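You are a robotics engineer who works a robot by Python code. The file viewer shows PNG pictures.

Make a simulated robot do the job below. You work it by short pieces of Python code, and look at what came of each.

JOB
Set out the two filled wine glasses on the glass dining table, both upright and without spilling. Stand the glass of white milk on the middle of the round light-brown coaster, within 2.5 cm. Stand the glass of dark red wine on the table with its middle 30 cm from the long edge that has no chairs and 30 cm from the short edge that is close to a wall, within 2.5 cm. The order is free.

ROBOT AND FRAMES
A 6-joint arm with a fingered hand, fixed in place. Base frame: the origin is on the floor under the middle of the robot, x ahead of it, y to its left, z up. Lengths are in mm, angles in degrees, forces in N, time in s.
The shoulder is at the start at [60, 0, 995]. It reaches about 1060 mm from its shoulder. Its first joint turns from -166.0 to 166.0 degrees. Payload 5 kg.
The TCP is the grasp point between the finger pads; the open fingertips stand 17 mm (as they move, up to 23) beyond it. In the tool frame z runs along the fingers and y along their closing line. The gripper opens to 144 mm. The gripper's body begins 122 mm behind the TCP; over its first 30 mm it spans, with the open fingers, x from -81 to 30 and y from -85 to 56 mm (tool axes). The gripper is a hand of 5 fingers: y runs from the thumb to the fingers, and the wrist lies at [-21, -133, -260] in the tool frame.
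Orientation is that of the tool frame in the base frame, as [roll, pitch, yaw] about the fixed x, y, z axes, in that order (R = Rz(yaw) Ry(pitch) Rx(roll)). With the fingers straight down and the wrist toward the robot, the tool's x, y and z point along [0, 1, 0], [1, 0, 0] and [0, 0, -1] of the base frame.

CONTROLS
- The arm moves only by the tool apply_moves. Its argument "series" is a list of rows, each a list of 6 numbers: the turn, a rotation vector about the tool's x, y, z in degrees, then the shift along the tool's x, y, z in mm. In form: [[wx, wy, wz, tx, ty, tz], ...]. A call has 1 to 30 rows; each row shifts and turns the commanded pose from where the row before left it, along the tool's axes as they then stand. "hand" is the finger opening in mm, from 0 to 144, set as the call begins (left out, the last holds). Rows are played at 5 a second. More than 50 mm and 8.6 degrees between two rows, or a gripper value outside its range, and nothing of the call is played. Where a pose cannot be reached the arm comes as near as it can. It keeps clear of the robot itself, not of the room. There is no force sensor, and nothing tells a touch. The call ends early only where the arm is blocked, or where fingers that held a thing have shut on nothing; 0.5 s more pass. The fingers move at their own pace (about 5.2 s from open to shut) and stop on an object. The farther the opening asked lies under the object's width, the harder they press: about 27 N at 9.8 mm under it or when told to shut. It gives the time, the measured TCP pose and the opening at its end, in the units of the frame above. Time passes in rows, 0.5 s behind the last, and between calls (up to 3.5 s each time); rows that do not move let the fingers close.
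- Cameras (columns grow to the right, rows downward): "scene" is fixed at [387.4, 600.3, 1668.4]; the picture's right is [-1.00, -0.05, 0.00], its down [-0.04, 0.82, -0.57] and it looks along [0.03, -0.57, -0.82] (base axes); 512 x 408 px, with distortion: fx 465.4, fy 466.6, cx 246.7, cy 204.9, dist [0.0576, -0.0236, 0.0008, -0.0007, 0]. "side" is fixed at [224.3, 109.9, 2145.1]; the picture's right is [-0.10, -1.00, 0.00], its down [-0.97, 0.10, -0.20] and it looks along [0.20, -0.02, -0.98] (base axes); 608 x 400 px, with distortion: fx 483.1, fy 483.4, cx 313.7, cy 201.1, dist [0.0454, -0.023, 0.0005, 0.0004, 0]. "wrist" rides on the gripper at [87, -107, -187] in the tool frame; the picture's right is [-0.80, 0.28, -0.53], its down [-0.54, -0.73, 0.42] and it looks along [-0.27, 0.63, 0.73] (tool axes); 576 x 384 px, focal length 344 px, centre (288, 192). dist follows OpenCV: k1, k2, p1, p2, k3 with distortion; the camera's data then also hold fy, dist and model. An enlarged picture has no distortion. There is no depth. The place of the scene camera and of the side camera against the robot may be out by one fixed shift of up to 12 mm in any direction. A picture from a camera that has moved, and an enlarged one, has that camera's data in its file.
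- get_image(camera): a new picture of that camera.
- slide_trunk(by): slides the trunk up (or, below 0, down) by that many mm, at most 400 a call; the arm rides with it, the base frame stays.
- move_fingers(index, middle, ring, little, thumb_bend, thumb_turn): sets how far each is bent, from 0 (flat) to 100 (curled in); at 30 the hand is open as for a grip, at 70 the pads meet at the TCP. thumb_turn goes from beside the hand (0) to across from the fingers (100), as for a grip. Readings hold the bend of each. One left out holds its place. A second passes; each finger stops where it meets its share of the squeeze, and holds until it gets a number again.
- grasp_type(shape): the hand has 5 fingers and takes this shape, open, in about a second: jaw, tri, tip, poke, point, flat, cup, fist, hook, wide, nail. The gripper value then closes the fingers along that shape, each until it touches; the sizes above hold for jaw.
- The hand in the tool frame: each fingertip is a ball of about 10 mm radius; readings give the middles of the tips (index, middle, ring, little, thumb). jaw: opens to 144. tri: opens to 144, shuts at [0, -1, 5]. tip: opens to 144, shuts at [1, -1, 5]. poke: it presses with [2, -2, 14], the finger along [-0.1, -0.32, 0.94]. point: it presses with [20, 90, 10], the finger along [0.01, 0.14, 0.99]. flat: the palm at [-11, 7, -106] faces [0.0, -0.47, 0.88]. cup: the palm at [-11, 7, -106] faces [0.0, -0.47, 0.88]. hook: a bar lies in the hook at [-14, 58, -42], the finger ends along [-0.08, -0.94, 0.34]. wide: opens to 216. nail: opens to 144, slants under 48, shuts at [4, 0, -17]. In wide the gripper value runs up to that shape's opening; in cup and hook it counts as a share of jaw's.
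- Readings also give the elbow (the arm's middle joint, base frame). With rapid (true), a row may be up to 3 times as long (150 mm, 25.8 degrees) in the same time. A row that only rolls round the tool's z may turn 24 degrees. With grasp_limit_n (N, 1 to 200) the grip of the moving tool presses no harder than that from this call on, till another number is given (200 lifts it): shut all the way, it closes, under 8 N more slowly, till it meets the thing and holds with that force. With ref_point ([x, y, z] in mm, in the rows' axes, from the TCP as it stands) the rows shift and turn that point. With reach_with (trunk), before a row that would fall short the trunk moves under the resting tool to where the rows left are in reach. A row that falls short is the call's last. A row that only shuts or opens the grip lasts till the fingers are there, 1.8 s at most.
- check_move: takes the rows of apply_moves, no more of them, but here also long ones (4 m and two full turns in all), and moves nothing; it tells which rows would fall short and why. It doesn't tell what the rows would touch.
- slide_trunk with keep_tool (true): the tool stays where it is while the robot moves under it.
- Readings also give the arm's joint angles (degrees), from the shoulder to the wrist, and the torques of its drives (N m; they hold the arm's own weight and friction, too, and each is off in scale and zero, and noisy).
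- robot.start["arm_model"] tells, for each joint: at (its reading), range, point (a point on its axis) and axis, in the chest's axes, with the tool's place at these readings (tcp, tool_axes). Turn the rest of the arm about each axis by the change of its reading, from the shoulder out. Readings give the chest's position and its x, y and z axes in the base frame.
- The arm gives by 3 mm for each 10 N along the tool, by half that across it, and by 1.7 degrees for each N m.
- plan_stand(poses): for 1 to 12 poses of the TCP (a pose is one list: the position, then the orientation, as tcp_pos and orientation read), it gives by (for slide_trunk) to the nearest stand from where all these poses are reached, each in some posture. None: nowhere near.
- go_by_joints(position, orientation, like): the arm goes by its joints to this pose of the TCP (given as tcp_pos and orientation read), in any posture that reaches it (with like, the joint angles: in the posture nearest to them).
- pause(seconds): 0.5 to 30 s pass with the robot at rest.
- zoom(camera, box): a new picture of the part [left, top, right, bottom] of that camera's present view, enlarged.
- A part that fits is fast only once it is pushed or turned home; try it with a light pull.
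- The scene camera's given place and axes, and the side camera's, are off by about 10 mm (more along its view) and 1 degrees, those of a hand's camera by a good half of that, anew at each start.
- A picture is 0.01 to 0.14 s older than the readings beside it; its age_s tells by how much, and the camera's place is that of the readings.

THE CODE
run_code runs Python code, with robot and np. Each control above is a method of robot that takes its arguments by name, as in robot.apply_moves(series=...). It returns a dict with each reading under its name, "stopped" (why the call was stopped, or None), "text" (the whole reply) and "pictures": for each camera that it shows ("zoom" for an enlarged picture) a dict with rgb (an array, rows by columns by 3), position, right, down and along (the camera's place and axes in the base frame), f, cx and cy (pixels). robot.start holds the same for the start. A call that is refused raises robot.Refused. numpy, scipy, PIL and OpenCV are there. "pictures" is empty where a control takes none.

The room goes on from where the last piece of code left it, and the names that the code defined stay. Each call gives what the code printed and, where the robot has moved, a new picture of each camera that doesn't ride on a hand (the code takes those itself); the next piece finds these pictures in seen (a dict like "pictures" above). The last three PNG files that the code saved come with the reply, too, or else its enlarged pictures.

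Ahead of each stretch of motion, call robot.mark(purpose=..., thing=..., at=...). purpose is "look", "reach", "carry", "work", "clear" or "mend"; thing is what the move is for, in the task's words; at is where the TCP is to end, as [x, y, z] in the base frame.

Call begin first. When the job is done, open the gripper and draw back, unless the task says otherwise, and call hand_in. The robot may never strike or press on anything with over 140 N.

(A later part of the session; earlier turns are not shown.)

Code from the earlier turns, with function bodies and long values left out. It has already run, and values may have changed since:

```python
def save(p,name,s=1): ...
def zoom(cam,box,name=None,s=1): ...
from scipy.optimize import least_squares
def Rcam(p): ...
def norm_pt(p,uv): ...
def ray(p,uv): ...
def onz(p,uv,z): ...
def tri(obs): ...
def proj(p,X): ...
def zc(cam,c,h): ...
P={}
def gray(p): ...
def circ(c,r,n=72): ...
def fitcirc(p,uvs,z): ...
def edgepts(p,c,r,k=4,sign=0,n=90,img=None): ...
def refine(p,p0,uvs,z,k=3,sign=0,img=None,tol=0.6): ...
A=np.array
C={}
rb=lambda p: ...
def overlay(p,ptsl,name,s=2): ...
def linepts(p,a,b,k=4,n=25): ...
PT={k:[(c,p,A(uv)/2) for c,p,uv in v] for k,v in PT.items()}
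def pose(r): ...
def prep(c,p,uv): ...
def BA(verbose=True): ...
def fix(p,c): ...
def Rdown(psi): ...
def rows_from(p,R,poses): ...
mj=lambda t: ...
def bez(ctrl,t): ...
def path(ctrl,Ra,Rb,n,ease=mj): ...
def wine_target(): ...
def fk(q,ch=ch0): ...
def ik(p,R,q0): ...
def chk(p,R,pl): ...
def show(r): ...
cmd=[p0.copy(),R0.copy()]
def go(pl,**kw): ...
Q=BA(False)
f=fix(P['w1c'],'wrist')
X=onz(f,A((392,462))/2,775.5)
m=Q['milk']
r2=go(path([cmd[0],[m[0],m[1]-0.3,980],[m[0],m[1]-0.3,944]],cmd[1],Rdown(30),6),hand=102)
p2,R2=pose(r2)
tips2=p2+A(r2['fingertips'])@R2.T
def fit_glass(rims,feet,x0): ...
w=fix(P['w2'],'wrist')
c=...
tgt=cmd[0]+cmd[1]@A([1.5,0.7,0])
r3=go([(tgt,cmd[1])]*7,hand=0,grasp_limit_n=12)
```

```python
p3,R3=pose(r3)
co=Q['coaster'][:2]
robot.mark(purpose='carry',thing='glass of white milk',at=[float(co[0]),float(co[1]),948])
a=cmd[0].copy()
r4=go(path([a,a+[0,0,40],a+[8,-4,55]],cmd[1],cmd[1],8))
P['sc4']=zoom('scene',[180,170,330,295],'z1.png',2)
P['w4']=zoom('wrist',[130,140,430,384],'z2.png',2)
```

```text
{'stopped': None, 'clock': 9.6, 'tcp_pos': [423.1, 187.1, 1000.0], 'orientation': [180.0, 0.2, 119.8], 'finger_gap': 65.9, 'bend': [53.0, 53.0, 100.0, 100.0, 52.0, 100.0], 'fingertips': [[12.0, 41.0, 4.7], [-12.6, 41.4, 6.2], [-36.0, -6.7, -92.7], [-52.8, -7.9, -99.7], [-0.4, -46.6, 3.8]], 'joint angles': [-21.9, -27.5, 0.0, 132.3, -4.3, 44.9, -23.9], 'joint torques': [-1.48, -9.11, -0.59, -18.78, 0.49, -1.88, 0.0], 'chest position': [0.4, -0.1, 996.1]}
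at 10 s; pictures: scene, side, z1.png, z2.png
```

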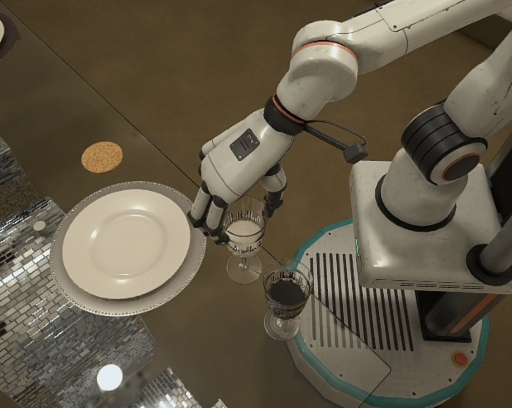

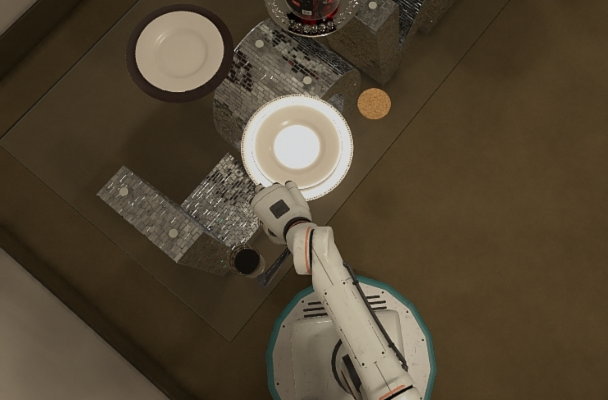

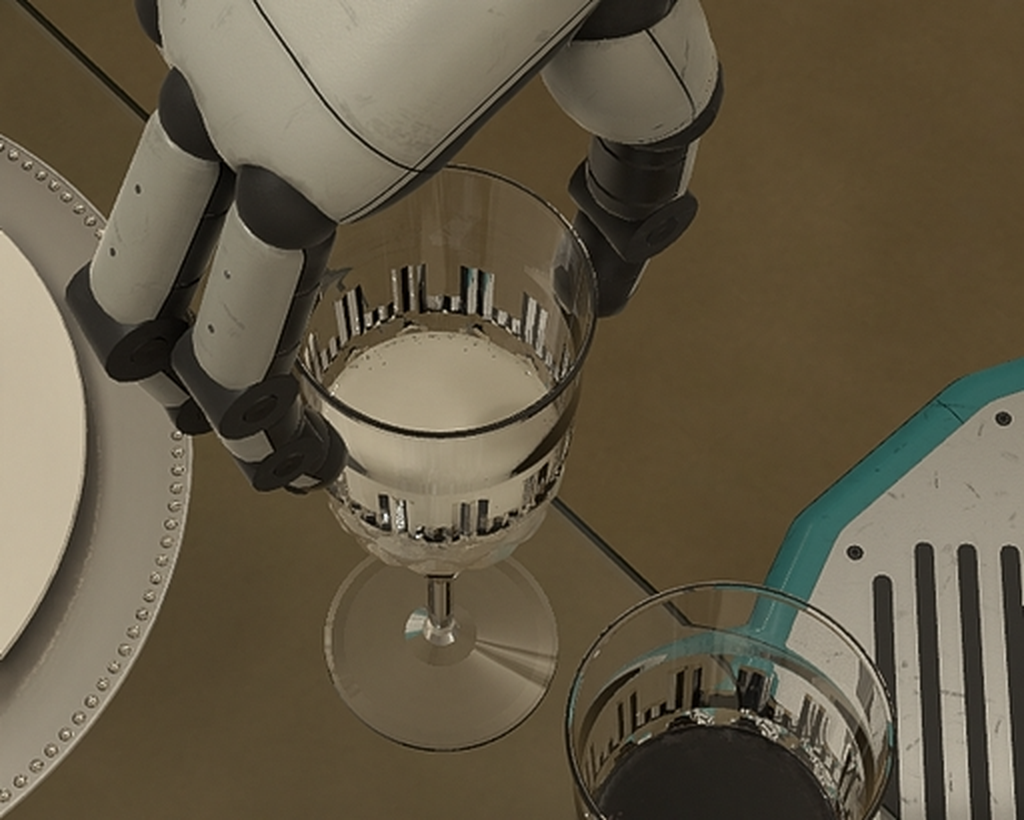

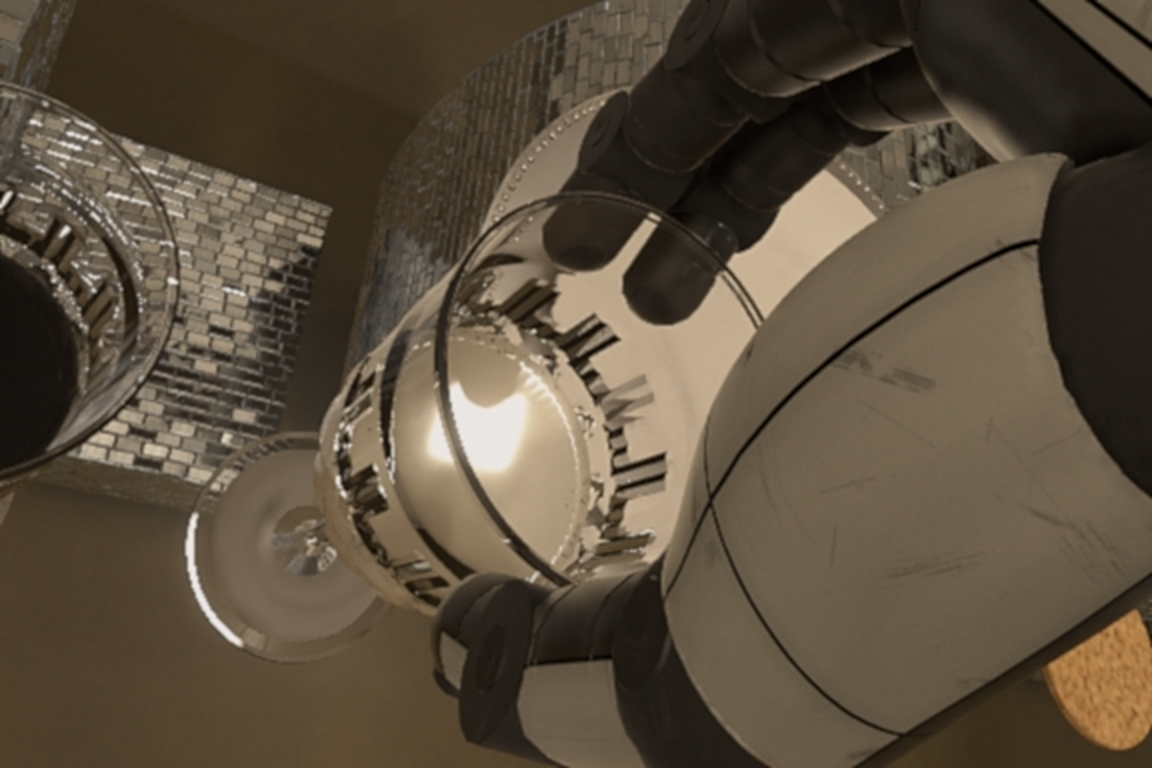

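```python
a=cmd[0].copy();Re=Rdown(0)
e=A([*co,0])-Re@A([2,-1,0])
pl=path([a,[500,125,1025],[e[0]-30,e[1]+20,1020],[e[0],e[1],1020],[e[0],e[1],962]],cmd[1],Re,24)
for p,_ in pl: print(p, round(np.linalg.norm(p[:2]-Q['charger'][:2])-165-36),round(p[2]-174-800))
r5=go(pl)
P['sc5']=zoom('scene',[20,65,170,190],'z1.png',2)
P['w5']=zoom('wrist',[130,140,430,384],'z2.png',2)
```

```text
[425.13 188.65 999.09] 59 25
[426.8  187.23 999.64] 57 26
[ 430.97  183.66 1000.91] 52 27
[ 438.4   177.27 1002.83] 44 29
[ 449.53  167.64 1005.17] 31 31
[ 464.52  154.6  1007.67] 13 34
[ 483.27  138.22 1010.12] -7 36
[ 505.47  118.77 1012.36] -31 38
[ 530.65   96.69 1014.29] -54 40
[ 558.19   72.52 1015.83] -75 42
[ 587.37   46.93 1016.91] -88 43
[ 617.41   20.62 1017.46] -88 43
[ 647.47   -5.66 1017.42] -75 43
[ 676.74  -31.16 1016.68] -52 43
[ 704.41  -55.17 1015.09] -26 41
[ 729.74  -77.01 1012.42] 1 38
[ 752.01  -96.05 1008.28] 26 34
[ 770.48 -111.64 1001.94] 47 28
[ 783.87 -122.7   992.21] 62 18
[ 790.31 -127.82  979.98] 70 6
[ 791.94 -129.06  970.23] 72 -4
[ 792.21 -129.25  964.61] 72 -9
[ 792.24 -129.26  962.35] 72 -12
[ 792.24 -129.26  962.  ] 72 -12
{'stopped': None, 'clock': 15.3, 'tcp_pos': [791.7, -131.2, 962.5], 'orientation': [-179.7, 0.2, 90.1], 'finger_gap': 65.8, 'bend': [53.0, 53.0, 100.0, 100.0, 52.0, 100.0], 'fingertips': [[12.0, 41.0, 4.7], [-12.6, 41.4, 6.2], [-36.0, -6.7, -92.7], [-52.8, -7.9, -99.7], [-0.4, -46.6, 3.8]], 'joint angles': [14.2, 29.5, 0.0, 74.2, 0.4, 47.6, -33.8], 'joint torques': [-1.07, -32.95, -1.52, -18.35, 0.7, -1.69, 0.05], 'chest position': [1.4, 0.3, 994.7]}
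at 15 s; pictures: scene, side, z1.png, z2.png
```

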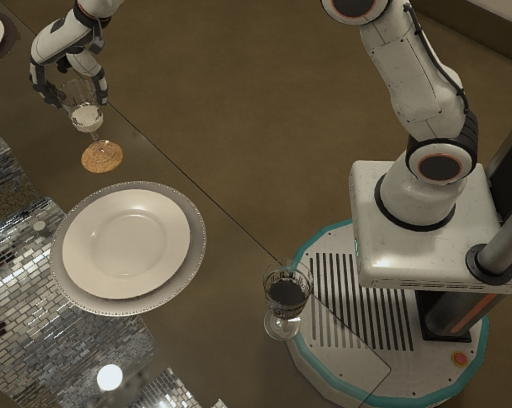

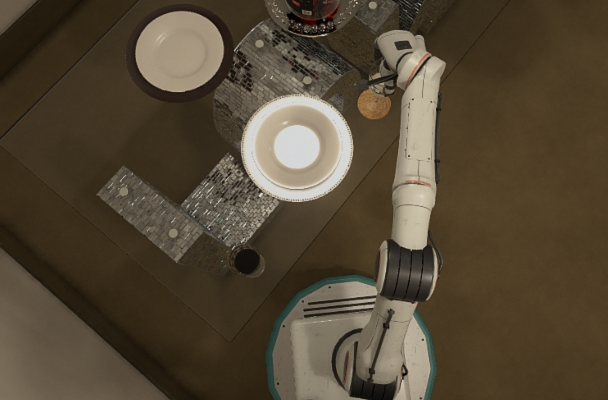

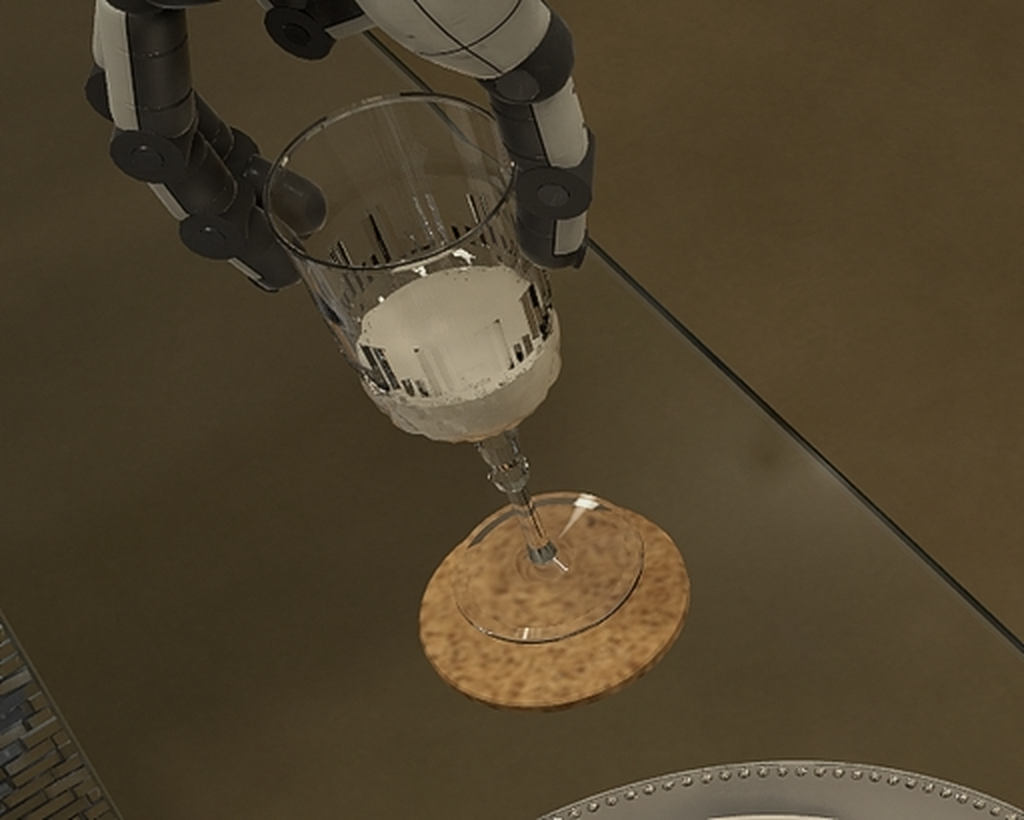

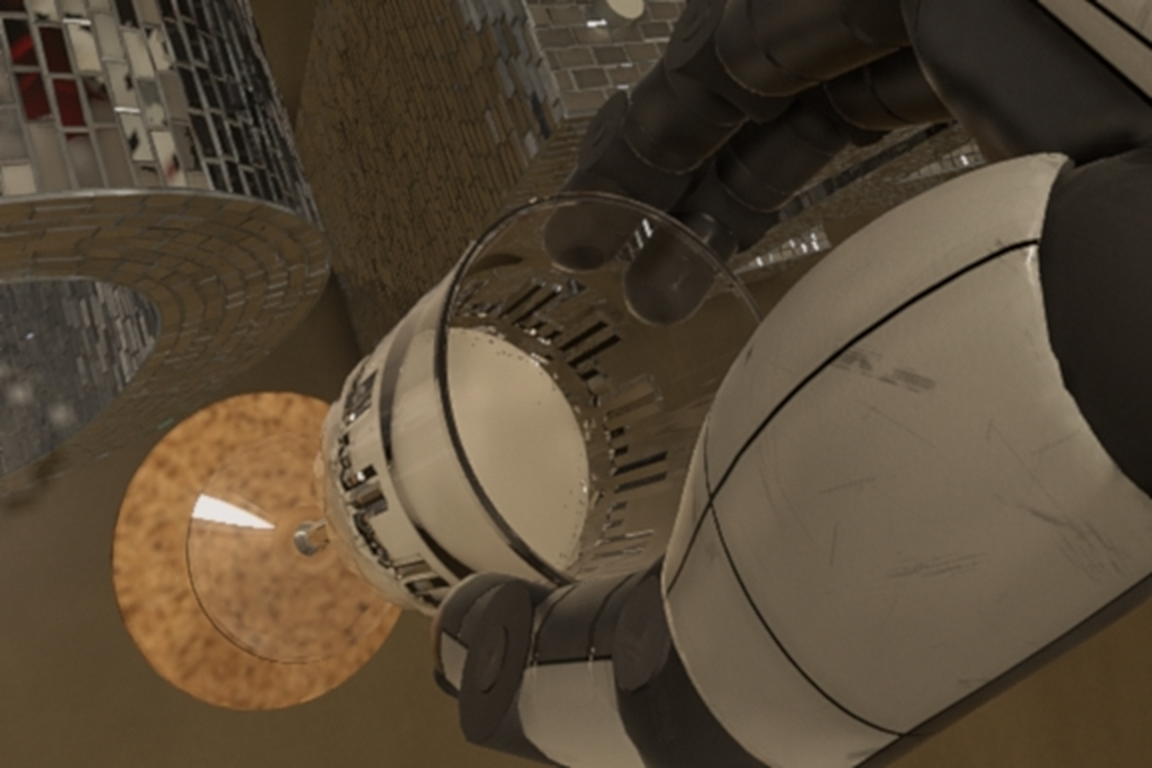

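```python
w=fix(P['w5'],'wrist');s=fix(P['sc5'],'scene')
def fit3(obs,x0,r=None):
    def f(x):
        out=[]
        for p,uv in obs:
            X=A([onz(p,u,x[2]) for u in uv]);out.append((np.linalg.norm(X[:,:2]-x[:2],axis=1)-(r or x[3]))*min(1,np.sqrt(8/len(X))))
        return np.concatenate(out)
    q=least_squares(f,x0,loss='soft_l1',f_scale=.5);return q.x,q.fun.std()
wf=A([(186,555),(210,622),(290,663),(350,648),(200,492)])/2
sf=A([(455,595),(480,632),(530,643),(600,622),(644,560),(630,515),(570,492),(490,522)])/2
wc=A([(112,565),(150,447),(275,390),(250,711),(150,662),(375,650)])/2
print('foot',fit3([(w,wf),(s,sf)],[790,-127,788,36]))
print('coaster',fit3([(w,wc),(fix(C['coaster'][0][1],'scene'),C['coaster'][0][2])],[790,-127,776,50]))
P['sd5']=zoom('side',[325,55,425,125],'z1.png',2)
```

```text
foot (array([ 789.97, -129.63,  791.75,   35.46]), np.float64(1.0665879918313996))
coaster (array([ 790.01, -123.87,  779.5 ,   49.72]), np.float64(0.26038163179819834))
at 15 s; pictures: z1.png
```

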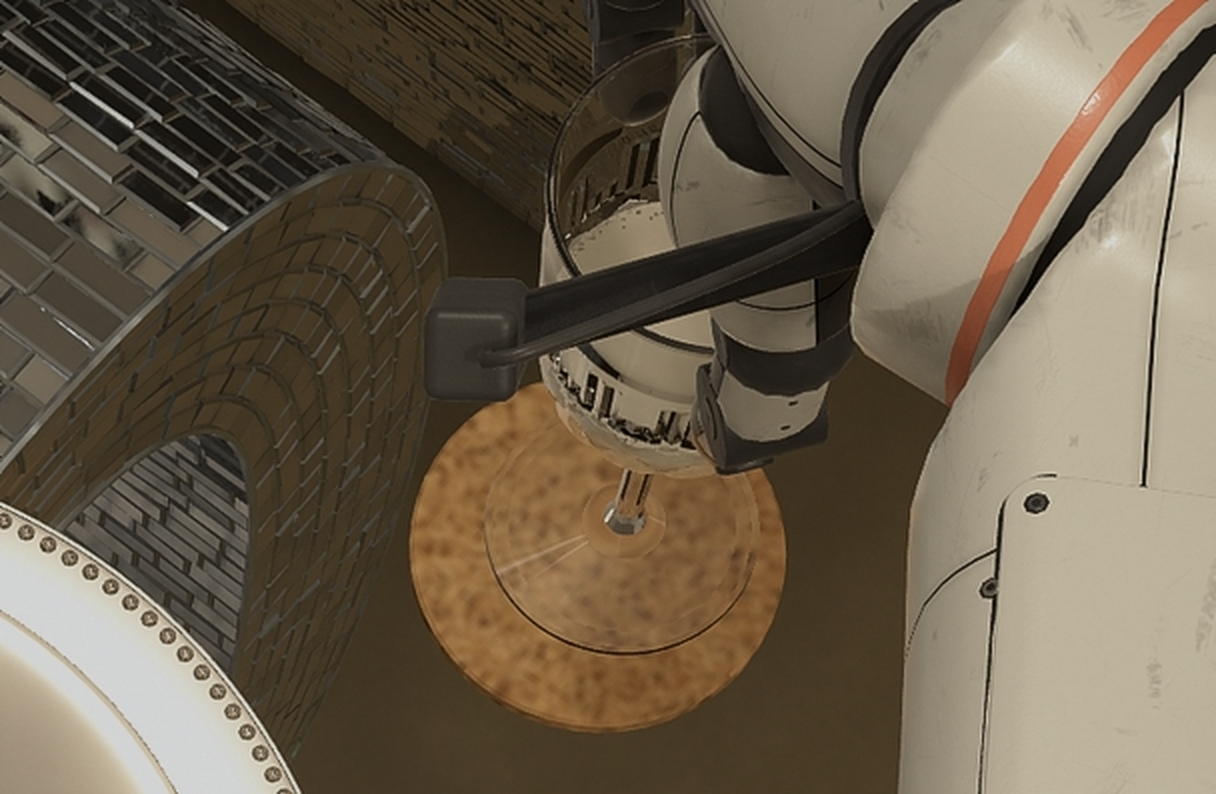

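```python
d=fix(P['sd5'],'side');df=A([(484,530),(510,600),(560,641),(622,655),(690,635),(740,585),(757,520)])/2
print('foot',fit3([(d,df),(s,sf)],[790,-127,788,36]))
print('coaster',fit3([(fix(p,c),e) for c,p,e in C['coaster'][:2]],[790,-127,776,50]))
print('foot on table',fit3([(fix(p,c),e) for c,p,e in C['mfoot'][:2]],[417,190,776,36]))
a=cmd[0].copy()
r6=go(path([a,a+[0,4,-4],a+[0,4,-12.5]],cmd[1],cmd[1],6))
P['sc6']=zoom('scene',[20,65,170,190],'z1.png',2)
P['w6']=zoom('wrist',[130,140,430,384],'z2.png',2)
P['sd6']=zoom('side',[325,55,425,125],'z3.png',2)
```

```text
foot (array([ 790.67, -131.18,  790.4 ,   35.7 ]), np.float64(0.8746370453613529))
coaster (array([ 791.19, -127.27,  775.56,   49.97]), np.float64(0.05593780048297775))
foot on table (array([416.83, 191.56, 771.28,  36.22]), np.float64(0.2159429557107746))
{'stopped': None, 'clock': 16.7, 'tcp_pos': [791.8, -125.2, 949.9], 'orientation': [-179.7, 0.2, 90.1], 'finger_gap': 65.8, 'bend': [53.0, 53.0, 100.0, 100.0, 52.0, 100.0], 'fingertips': [[12.0, 41.0, 4.7], [-12.6, 41.4, 6.2], [-36.0, -6.7, -92.7], [-52.8, -7.9, -99.7], [-0.4, -46.6, 3.8]], 'joint angles': [13.8, 29.7, 0.0, 75.7, 1.0, 45.6, -33.2], 'joint torques': [-1.2, -31.31, 0.09, -19.23, 0.82, -1.65, 0.05], 'chest position': [1.4, 0.3, 994.7]}
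at 17 s; pictures: scene, side, z1.png, z2.png, z3.png
```

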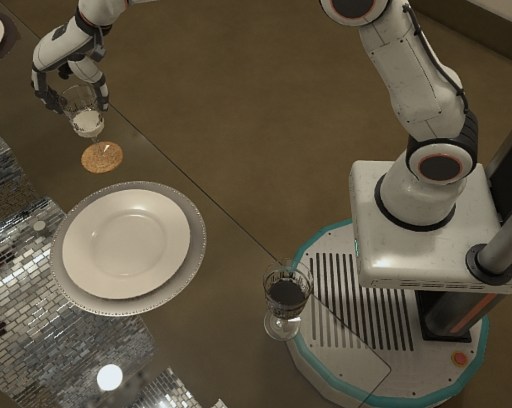

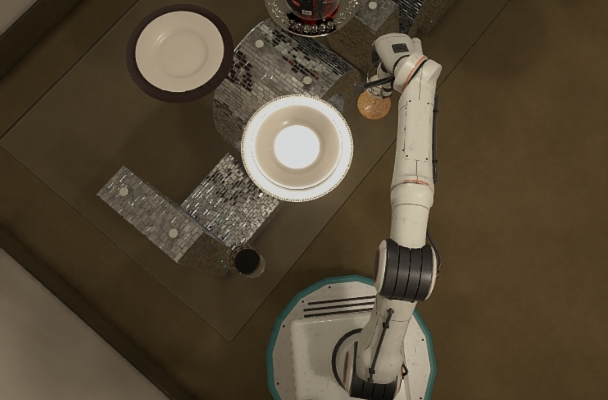

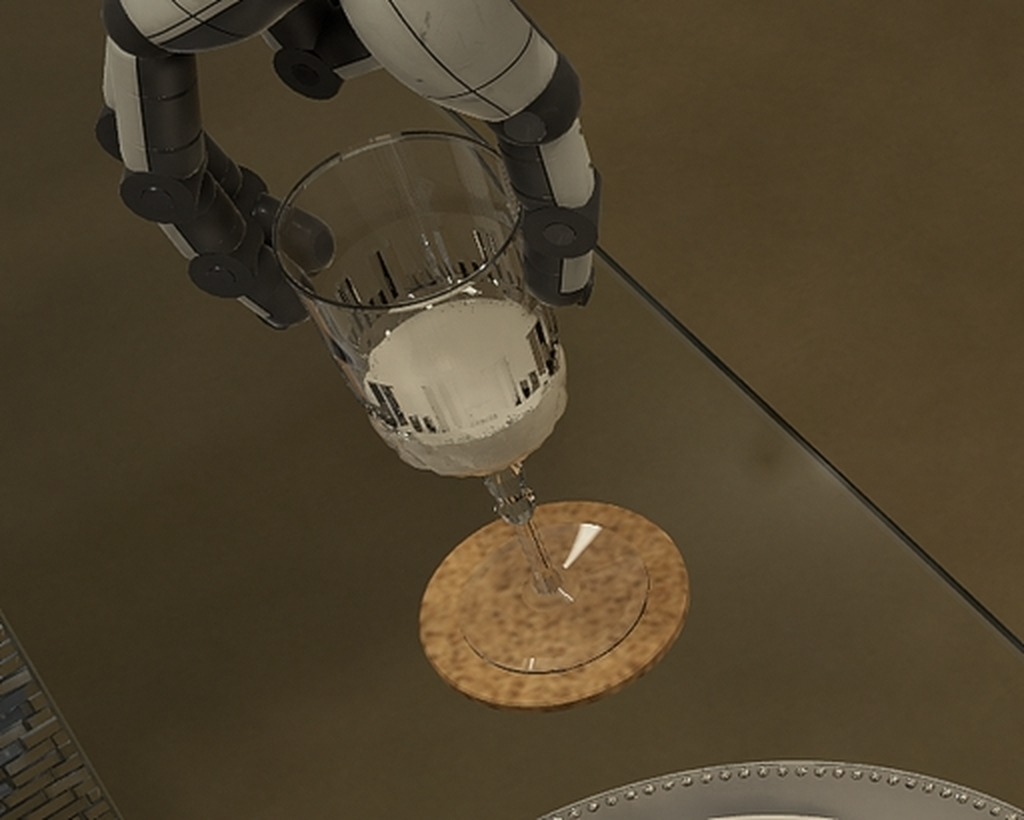

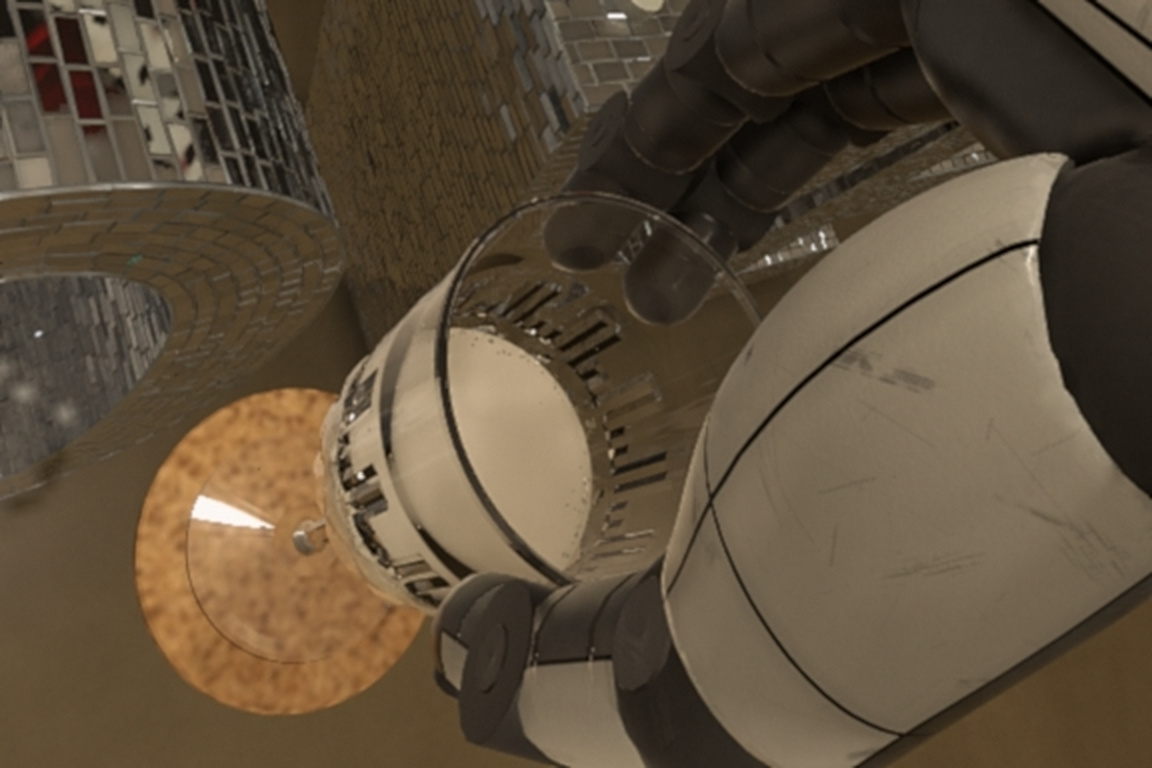

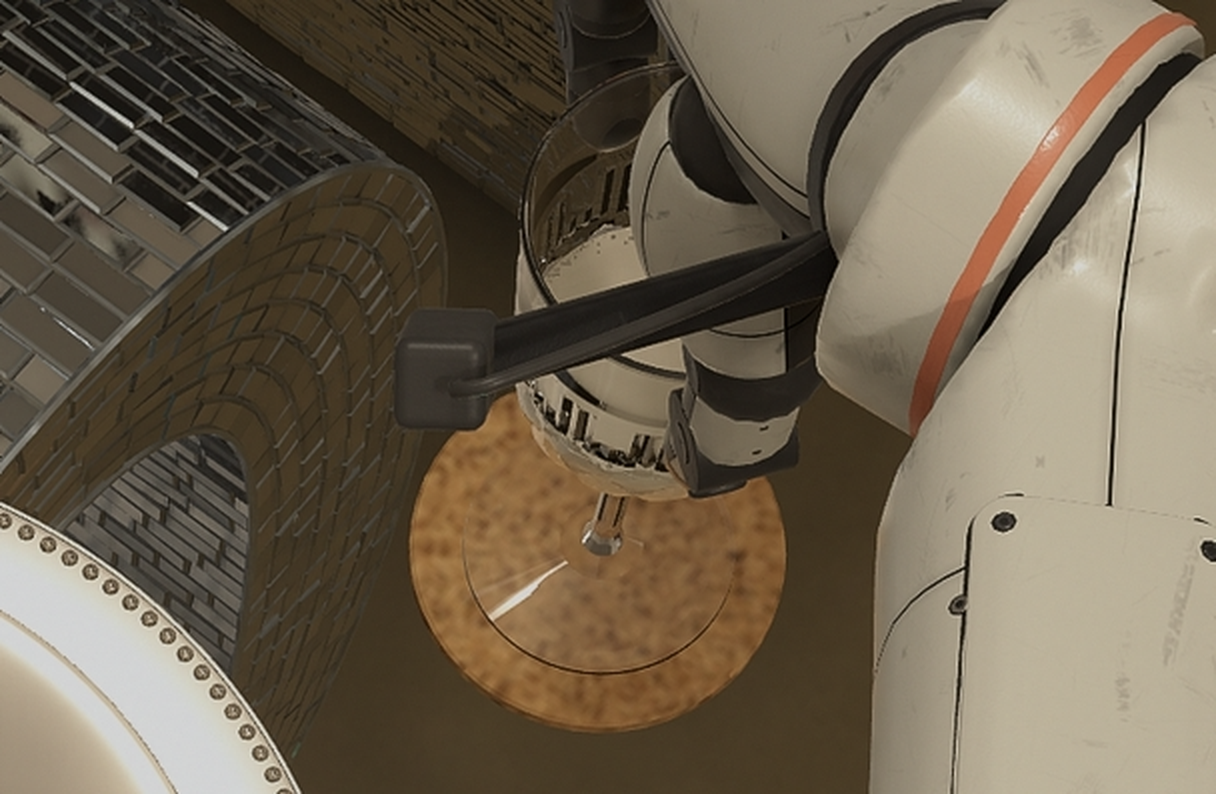

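```python
a=cmd[0].copy()
r7=go([(a+[0,0,-1.5],cmd[1]),(a+[0,0,-2.5],cmd[1])])
P['w7']=zoom('wrist',[130,140,430,384],'z1.png',2)
robot.mark(purpose='clear',thing='glass of white milk',at=[float(a[0]),float(a[1]),1010])
r8=go([(cmd[0].copy(),cmd[1])],hand=104)
P['sc8']=zoom('scene',[20,65,170,190],'z2.png',2)
P['w8']=zoom('wrist',[130,140,430,384],'z3.png',2)
```

```text
{'stopped': None, 'clock': 17.3, 'tcp_pos': [791.9, -127.1, 950.4], 'orientation': [-179.7, 0.2, 90.1], 'finger_gap': 64.2, 'bend': [52.0, 53.0, 100.0, 100.0, 51.0, 100.0], 'fingertips': [[13.1, 41.3, 5.6], [-12.8, 41.7, 5.8], [-36.4, -5.6, -93.4], [-52.8, -7.9, -99.7], [1.4, -47.1, 4.3]], 'joint angles': [13.9, 29.8, 0.0, 75.6, 1.1, 45.6, -33.4], 'joint torques': [-0.89, -30.28, -0.63, -17.54, 0.62, -1.49, -0.01], 'chest position': [1.3, 0.3, 994.8]}
{'stopped': None, 'clock': 19.0, 'tcp_pos': [792.2, -128.7, 947.3], 'orientation': [-179.7, 0.2, 90.1], 'finger_gap': 104.6, 'bend': [41.0, 41.0, 95.0, 97.0, 41.0, 99.0], 'fingertips': [[11.0, 62.0, 6.4], [-12.8, 61.4, 5.6], [-34.9, -8.8, -79.3], [-52.6, -10.7, -89.1], [0.6, -63.2, 3.9]], 'joint angles': [13.9, 29.9, 0.0, 75.7, 1.2, 45.4, -33.4], 'joint torques': [-1.65, -32.1, -0.48, -17.75, 0.92, -1.63, -0.04], 'chest position': [1.4, 0.3, 994.7]}
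at 19 s; pictures: scene, side, z1.png, z2.png, z3.png
```

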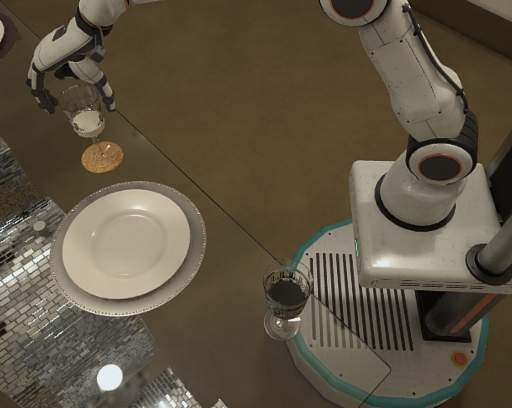

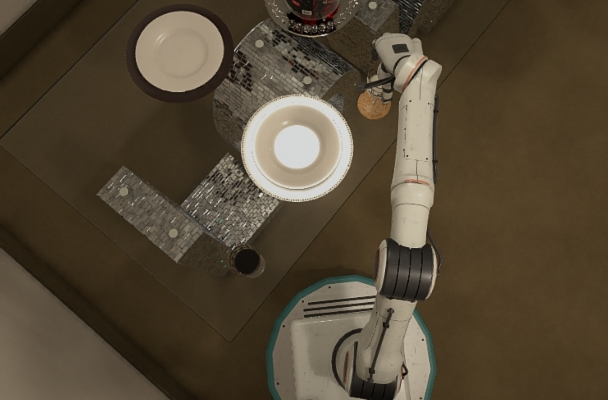

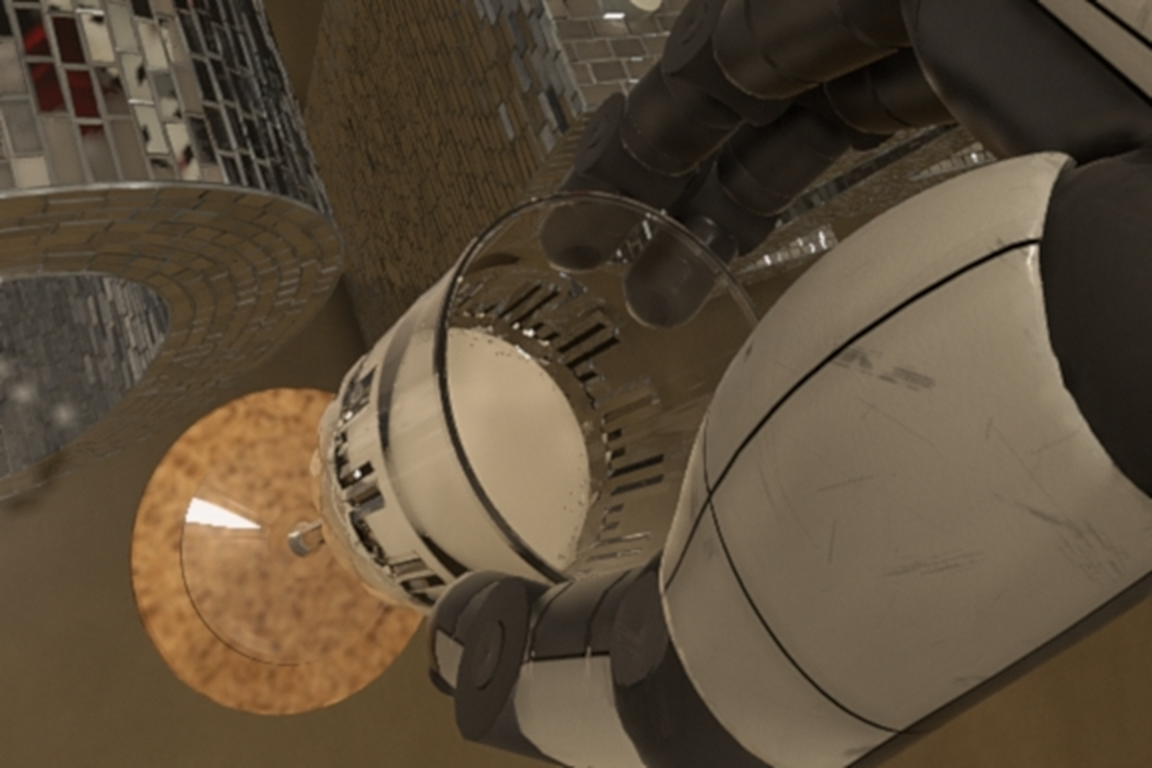

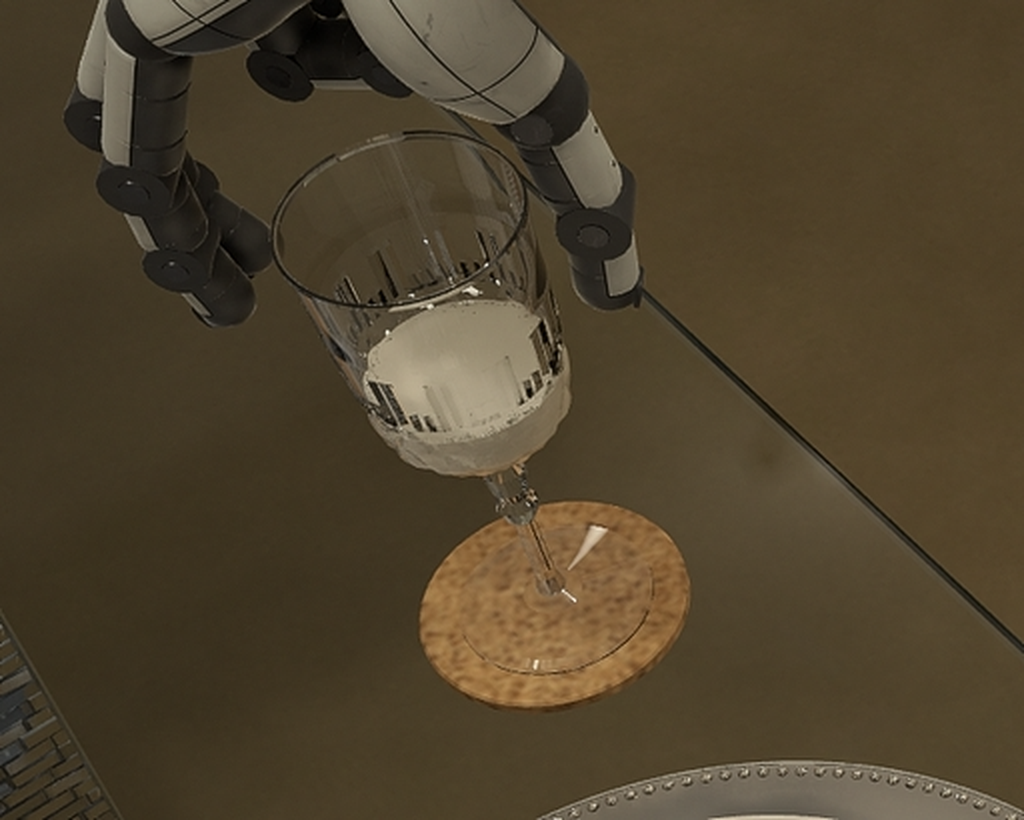

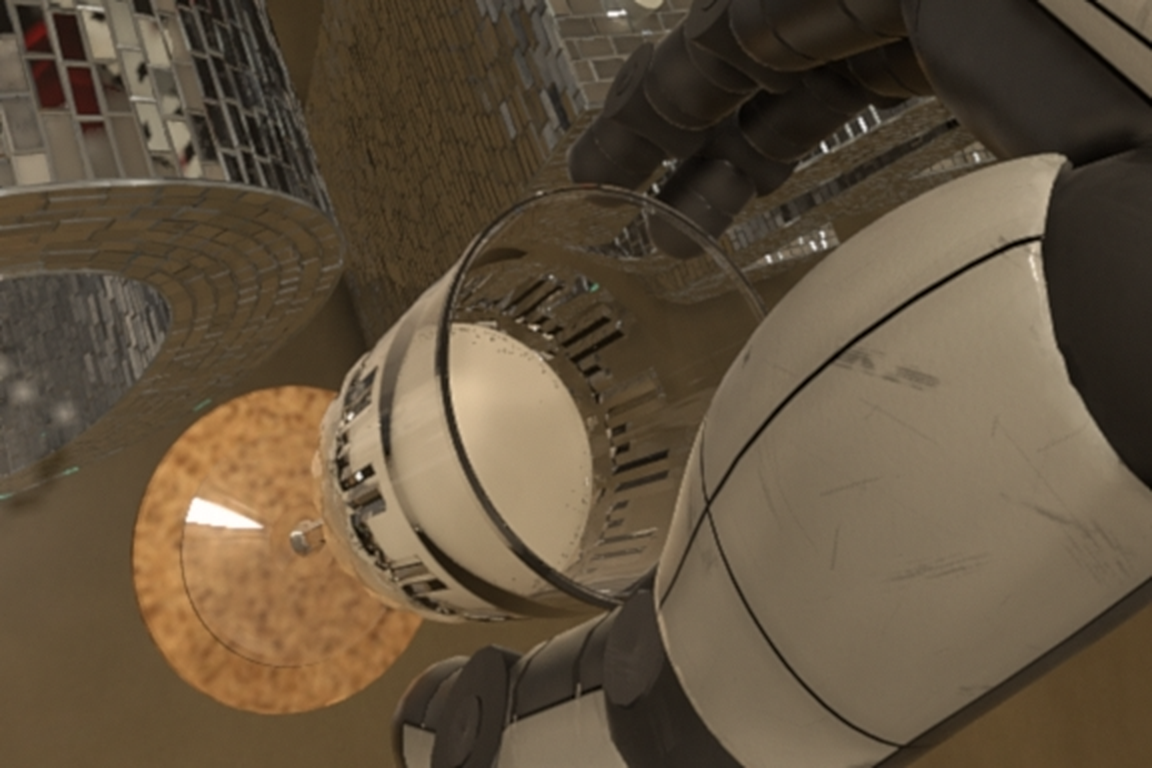

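```python
a=cmd[0].copy()
r9=go(path([a,a+[0,0,45],[a[0]-3,a[1]+2,1012]],cmd[1],cmd[1],5))
wn=Q['wine'];Rw=Rdown(25)
e=A([*wn,0])+Rw@A([0.5,1.0,0])
robot.mark(purpose='reach',thing='glass of dark red wine',at=[float(e[0]),float(e[1]),944])
a=cmd[0].copy()
pl=path([a,[640,80,1035],[e[0]+60,e[1]-10,1035],[e[0],e[1],1030],[e[0],e[1],995]],cmd[1],Rw,21,ease=lambda t:3*t*t-2*t**3)
print(max(np.linalg.norm(r[3:]) for r in rows_from(*cmd,pl)))
r10=go(pl)
p10,R10=pose(r10);tips=p10+A(r10['fingertips'])@R10.T
P['sc10']=zoom('scene',[210,200,380,350],'z1.png',2)
print(proj(fix(P['sc10'],'scene'),list(tips[[0,4]])+[p10+R10@Q['h1']])*2)
P['w10']=zoom('wrist',[130,140,430,384]);f=fix(P['w10'],'wrist');g=Q['g'];zt=Q['zt'][0]
overlay(f,[(proj(f,circ([*wn,zt+h],r,60)),'red') for h,r in ((g[0],g[1]),(1,g[2]))],'z2.png')
```

```text
{'stopped': None, 'clock': 20.5, 'tcp_pos': [789.3, -124.1, 1013.0], 'orientation': [-179.7, 0.2, 90.1], 'finger_gap': 104.6, 'bend': [41.0, 41.0, 95.0, 96.0, 41.0, 99.0], 'fingertips': [[11.0, 62.0, 6.4], [-12.8, 61.4, 5.6], [-35.3, -9.7, -78.1], [-51.8, -11.8, -87.9], [0.6, -63.2, 3.9]], 'joint angles': [13.8, 28.0, 0.0, 69.4, -3.5, 54.9, -33.4], 'joint torques': [-0.86, -31.06, -0.68, -19.06, 0.86, -1.56, -0.03], 'chest position': [1.3, 0.3, 994.7]}
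43.8804024623209
{'stopped': None, 'clock': 25.8, 'tcp_pos': [345.8, 274.8, 994.2], 'orientation': [179.9, 0.2, 114.8], 'finger_gap': 104.7, 'bend': [41.0, 41.0, 95.0, 96.0, 41.0, 99.0], 'fingertips': [[11.0, 62.0, 6.4], [-12.8, 61.4, 5.6], [-35.3, -9.7, -78.1], [-51.8, -11.8, -87.9], [0.6, -63.2, 3.9]], 'joint angles': [-48.9, -30.0, 0.0, 134.7, -34.5, 49.8, 22.5], 'joint torques': [-1.01, -6.82, -0.21, -19.04, -0.67, -1.99, 0.0], 'chest position': [0.8, 1.2, 995.5]}
[[300.72 512.75]
 [680.13 326.48]
 [524.57  69.73]]
at 26 s; pictures: scene, side, z1.png, z2.png
```

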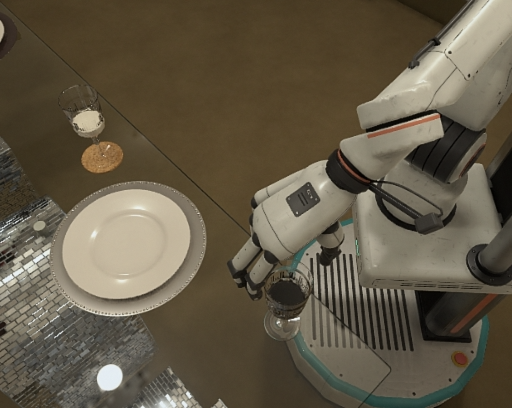

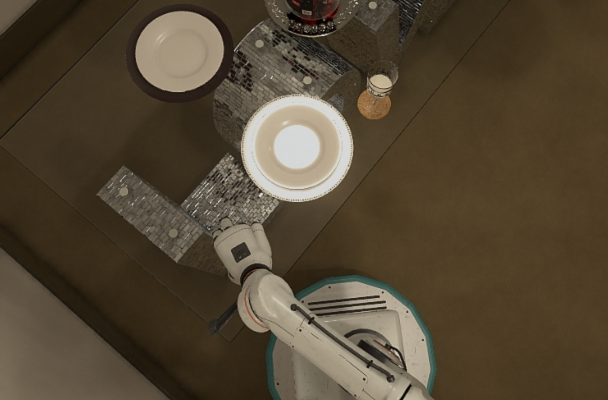

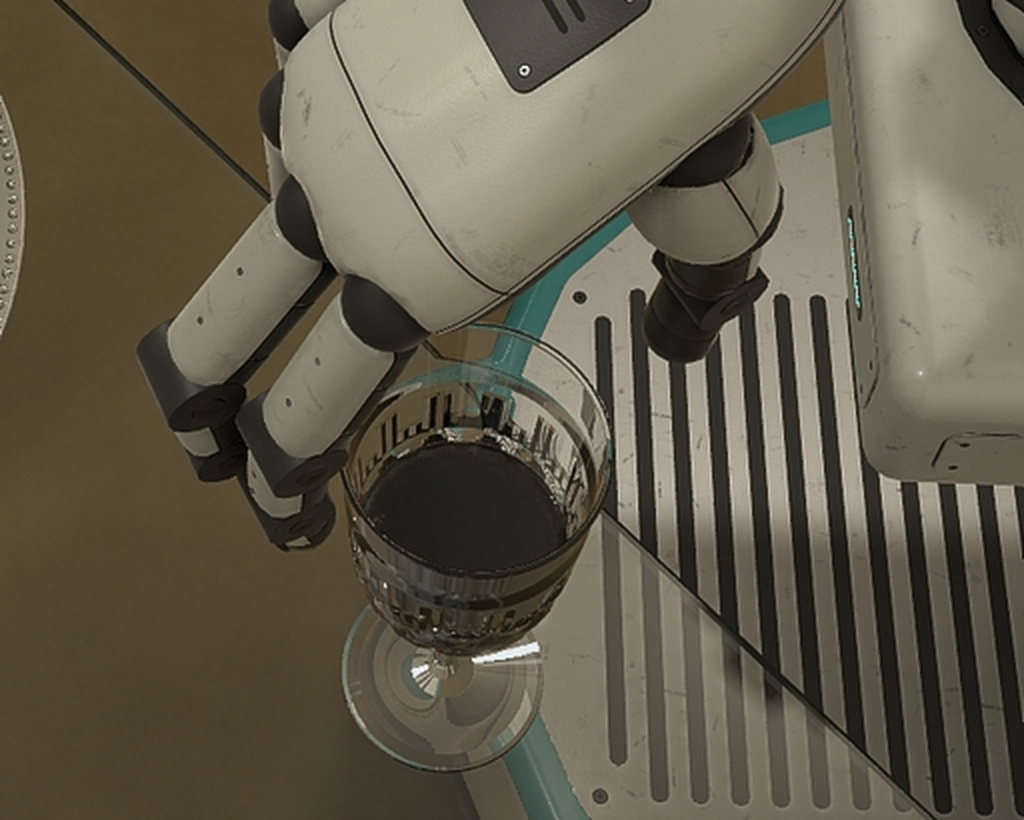

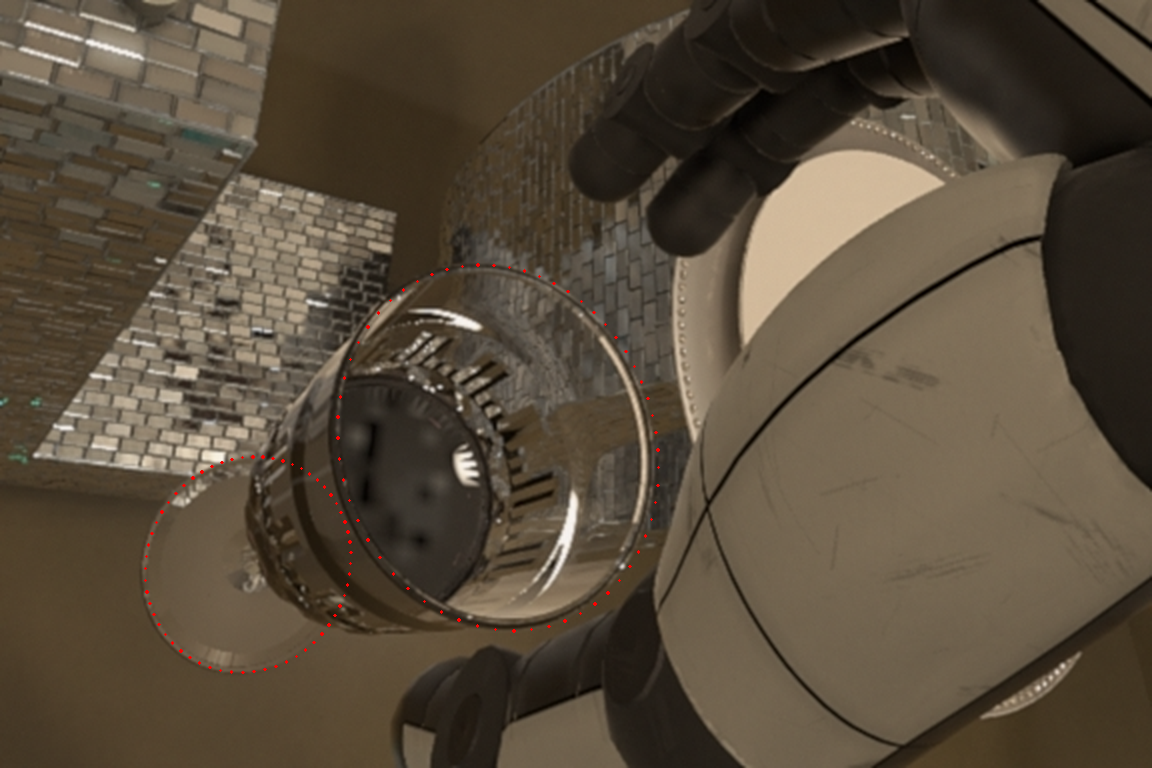

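```python
a=cmd[0].copy();e=a+cmd[1]@A([1.2,1.5,0]);e[2]=944
r11=go(path([a,[e[0],e[1],975],e],cmd[1],cmd[1],6))
P['w11']=zoom('wrist',[130,140,430,384],'z1.png',2)
assert r11['stopped'] is None and np.linalg.norm(A(r11['tcp_pos'][:2])-wn)<4
r12=go([(cmd[0].copy(),cmd[1])]*7,hand=0,grasp_limit_n=12)
P['sc12']=zoom('scene',[210,200,380,350],'z2.png',2)
P['w12']=zoom('wrist',[130,140,430,384],'z3.png',2)
```

```text
{'stopped': None, 'clock': 27.2, 'tcp_pos': [348.9, 277.4, 945.1], 'orientation': [179.9, 0.2, 114.9], 'finger_gap': 104.7, 'bend': [41.0, 41.0, 95.0, 96.0, 41.0, 99.0], 'fingertips': [[11.0, 62.0, 6.4], [-12.8, 61.4, 5.6], [-35.3, -9.7, -78.1], [-51.8, -11.8, -87.9], [0.6, -63.2, 3.9]], 'joint angles': [-49.0, -27.0, 0.0, 139.9, -36.1, 40.9, 30.2], 'joint torques': [-1.3, -9.04, -0.47, -17.42, -0.78, -1.86, 0.08], 'chest position': [0.8, 1.2, 995.5]}
{'stopped': None, 'clock': 30.2, 'tcp_pos': [348.8, 277.8, 944.7], 'orientation': [179.9, 0.2, 114.8], 'finger_gap': 64.4, 'bend': [54.0, 53.0, 100.0, 100.0, 51.0, 100.0], 'fingertips': [[11.5, 40.0, 5.1], [-11.8, 41.3, 6.9], [-35.6, -7.2, -92.1], [-51.6, -8.0, -99.3], [0.3, -47.8, 4.6]], 'joint angles': [-49.0, -27.0, 0.0, 140.0, -36.2, 40.9, 30.4], 'joint torques': [-0.79, -8.14, -0.45, -18.43, -0.76, -1.84, -0.07], 'chest position': [0.9, 1.3, 995.5]}
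at 30 s; pictures: scene, side, z1.png, z2.png, z3.png
```

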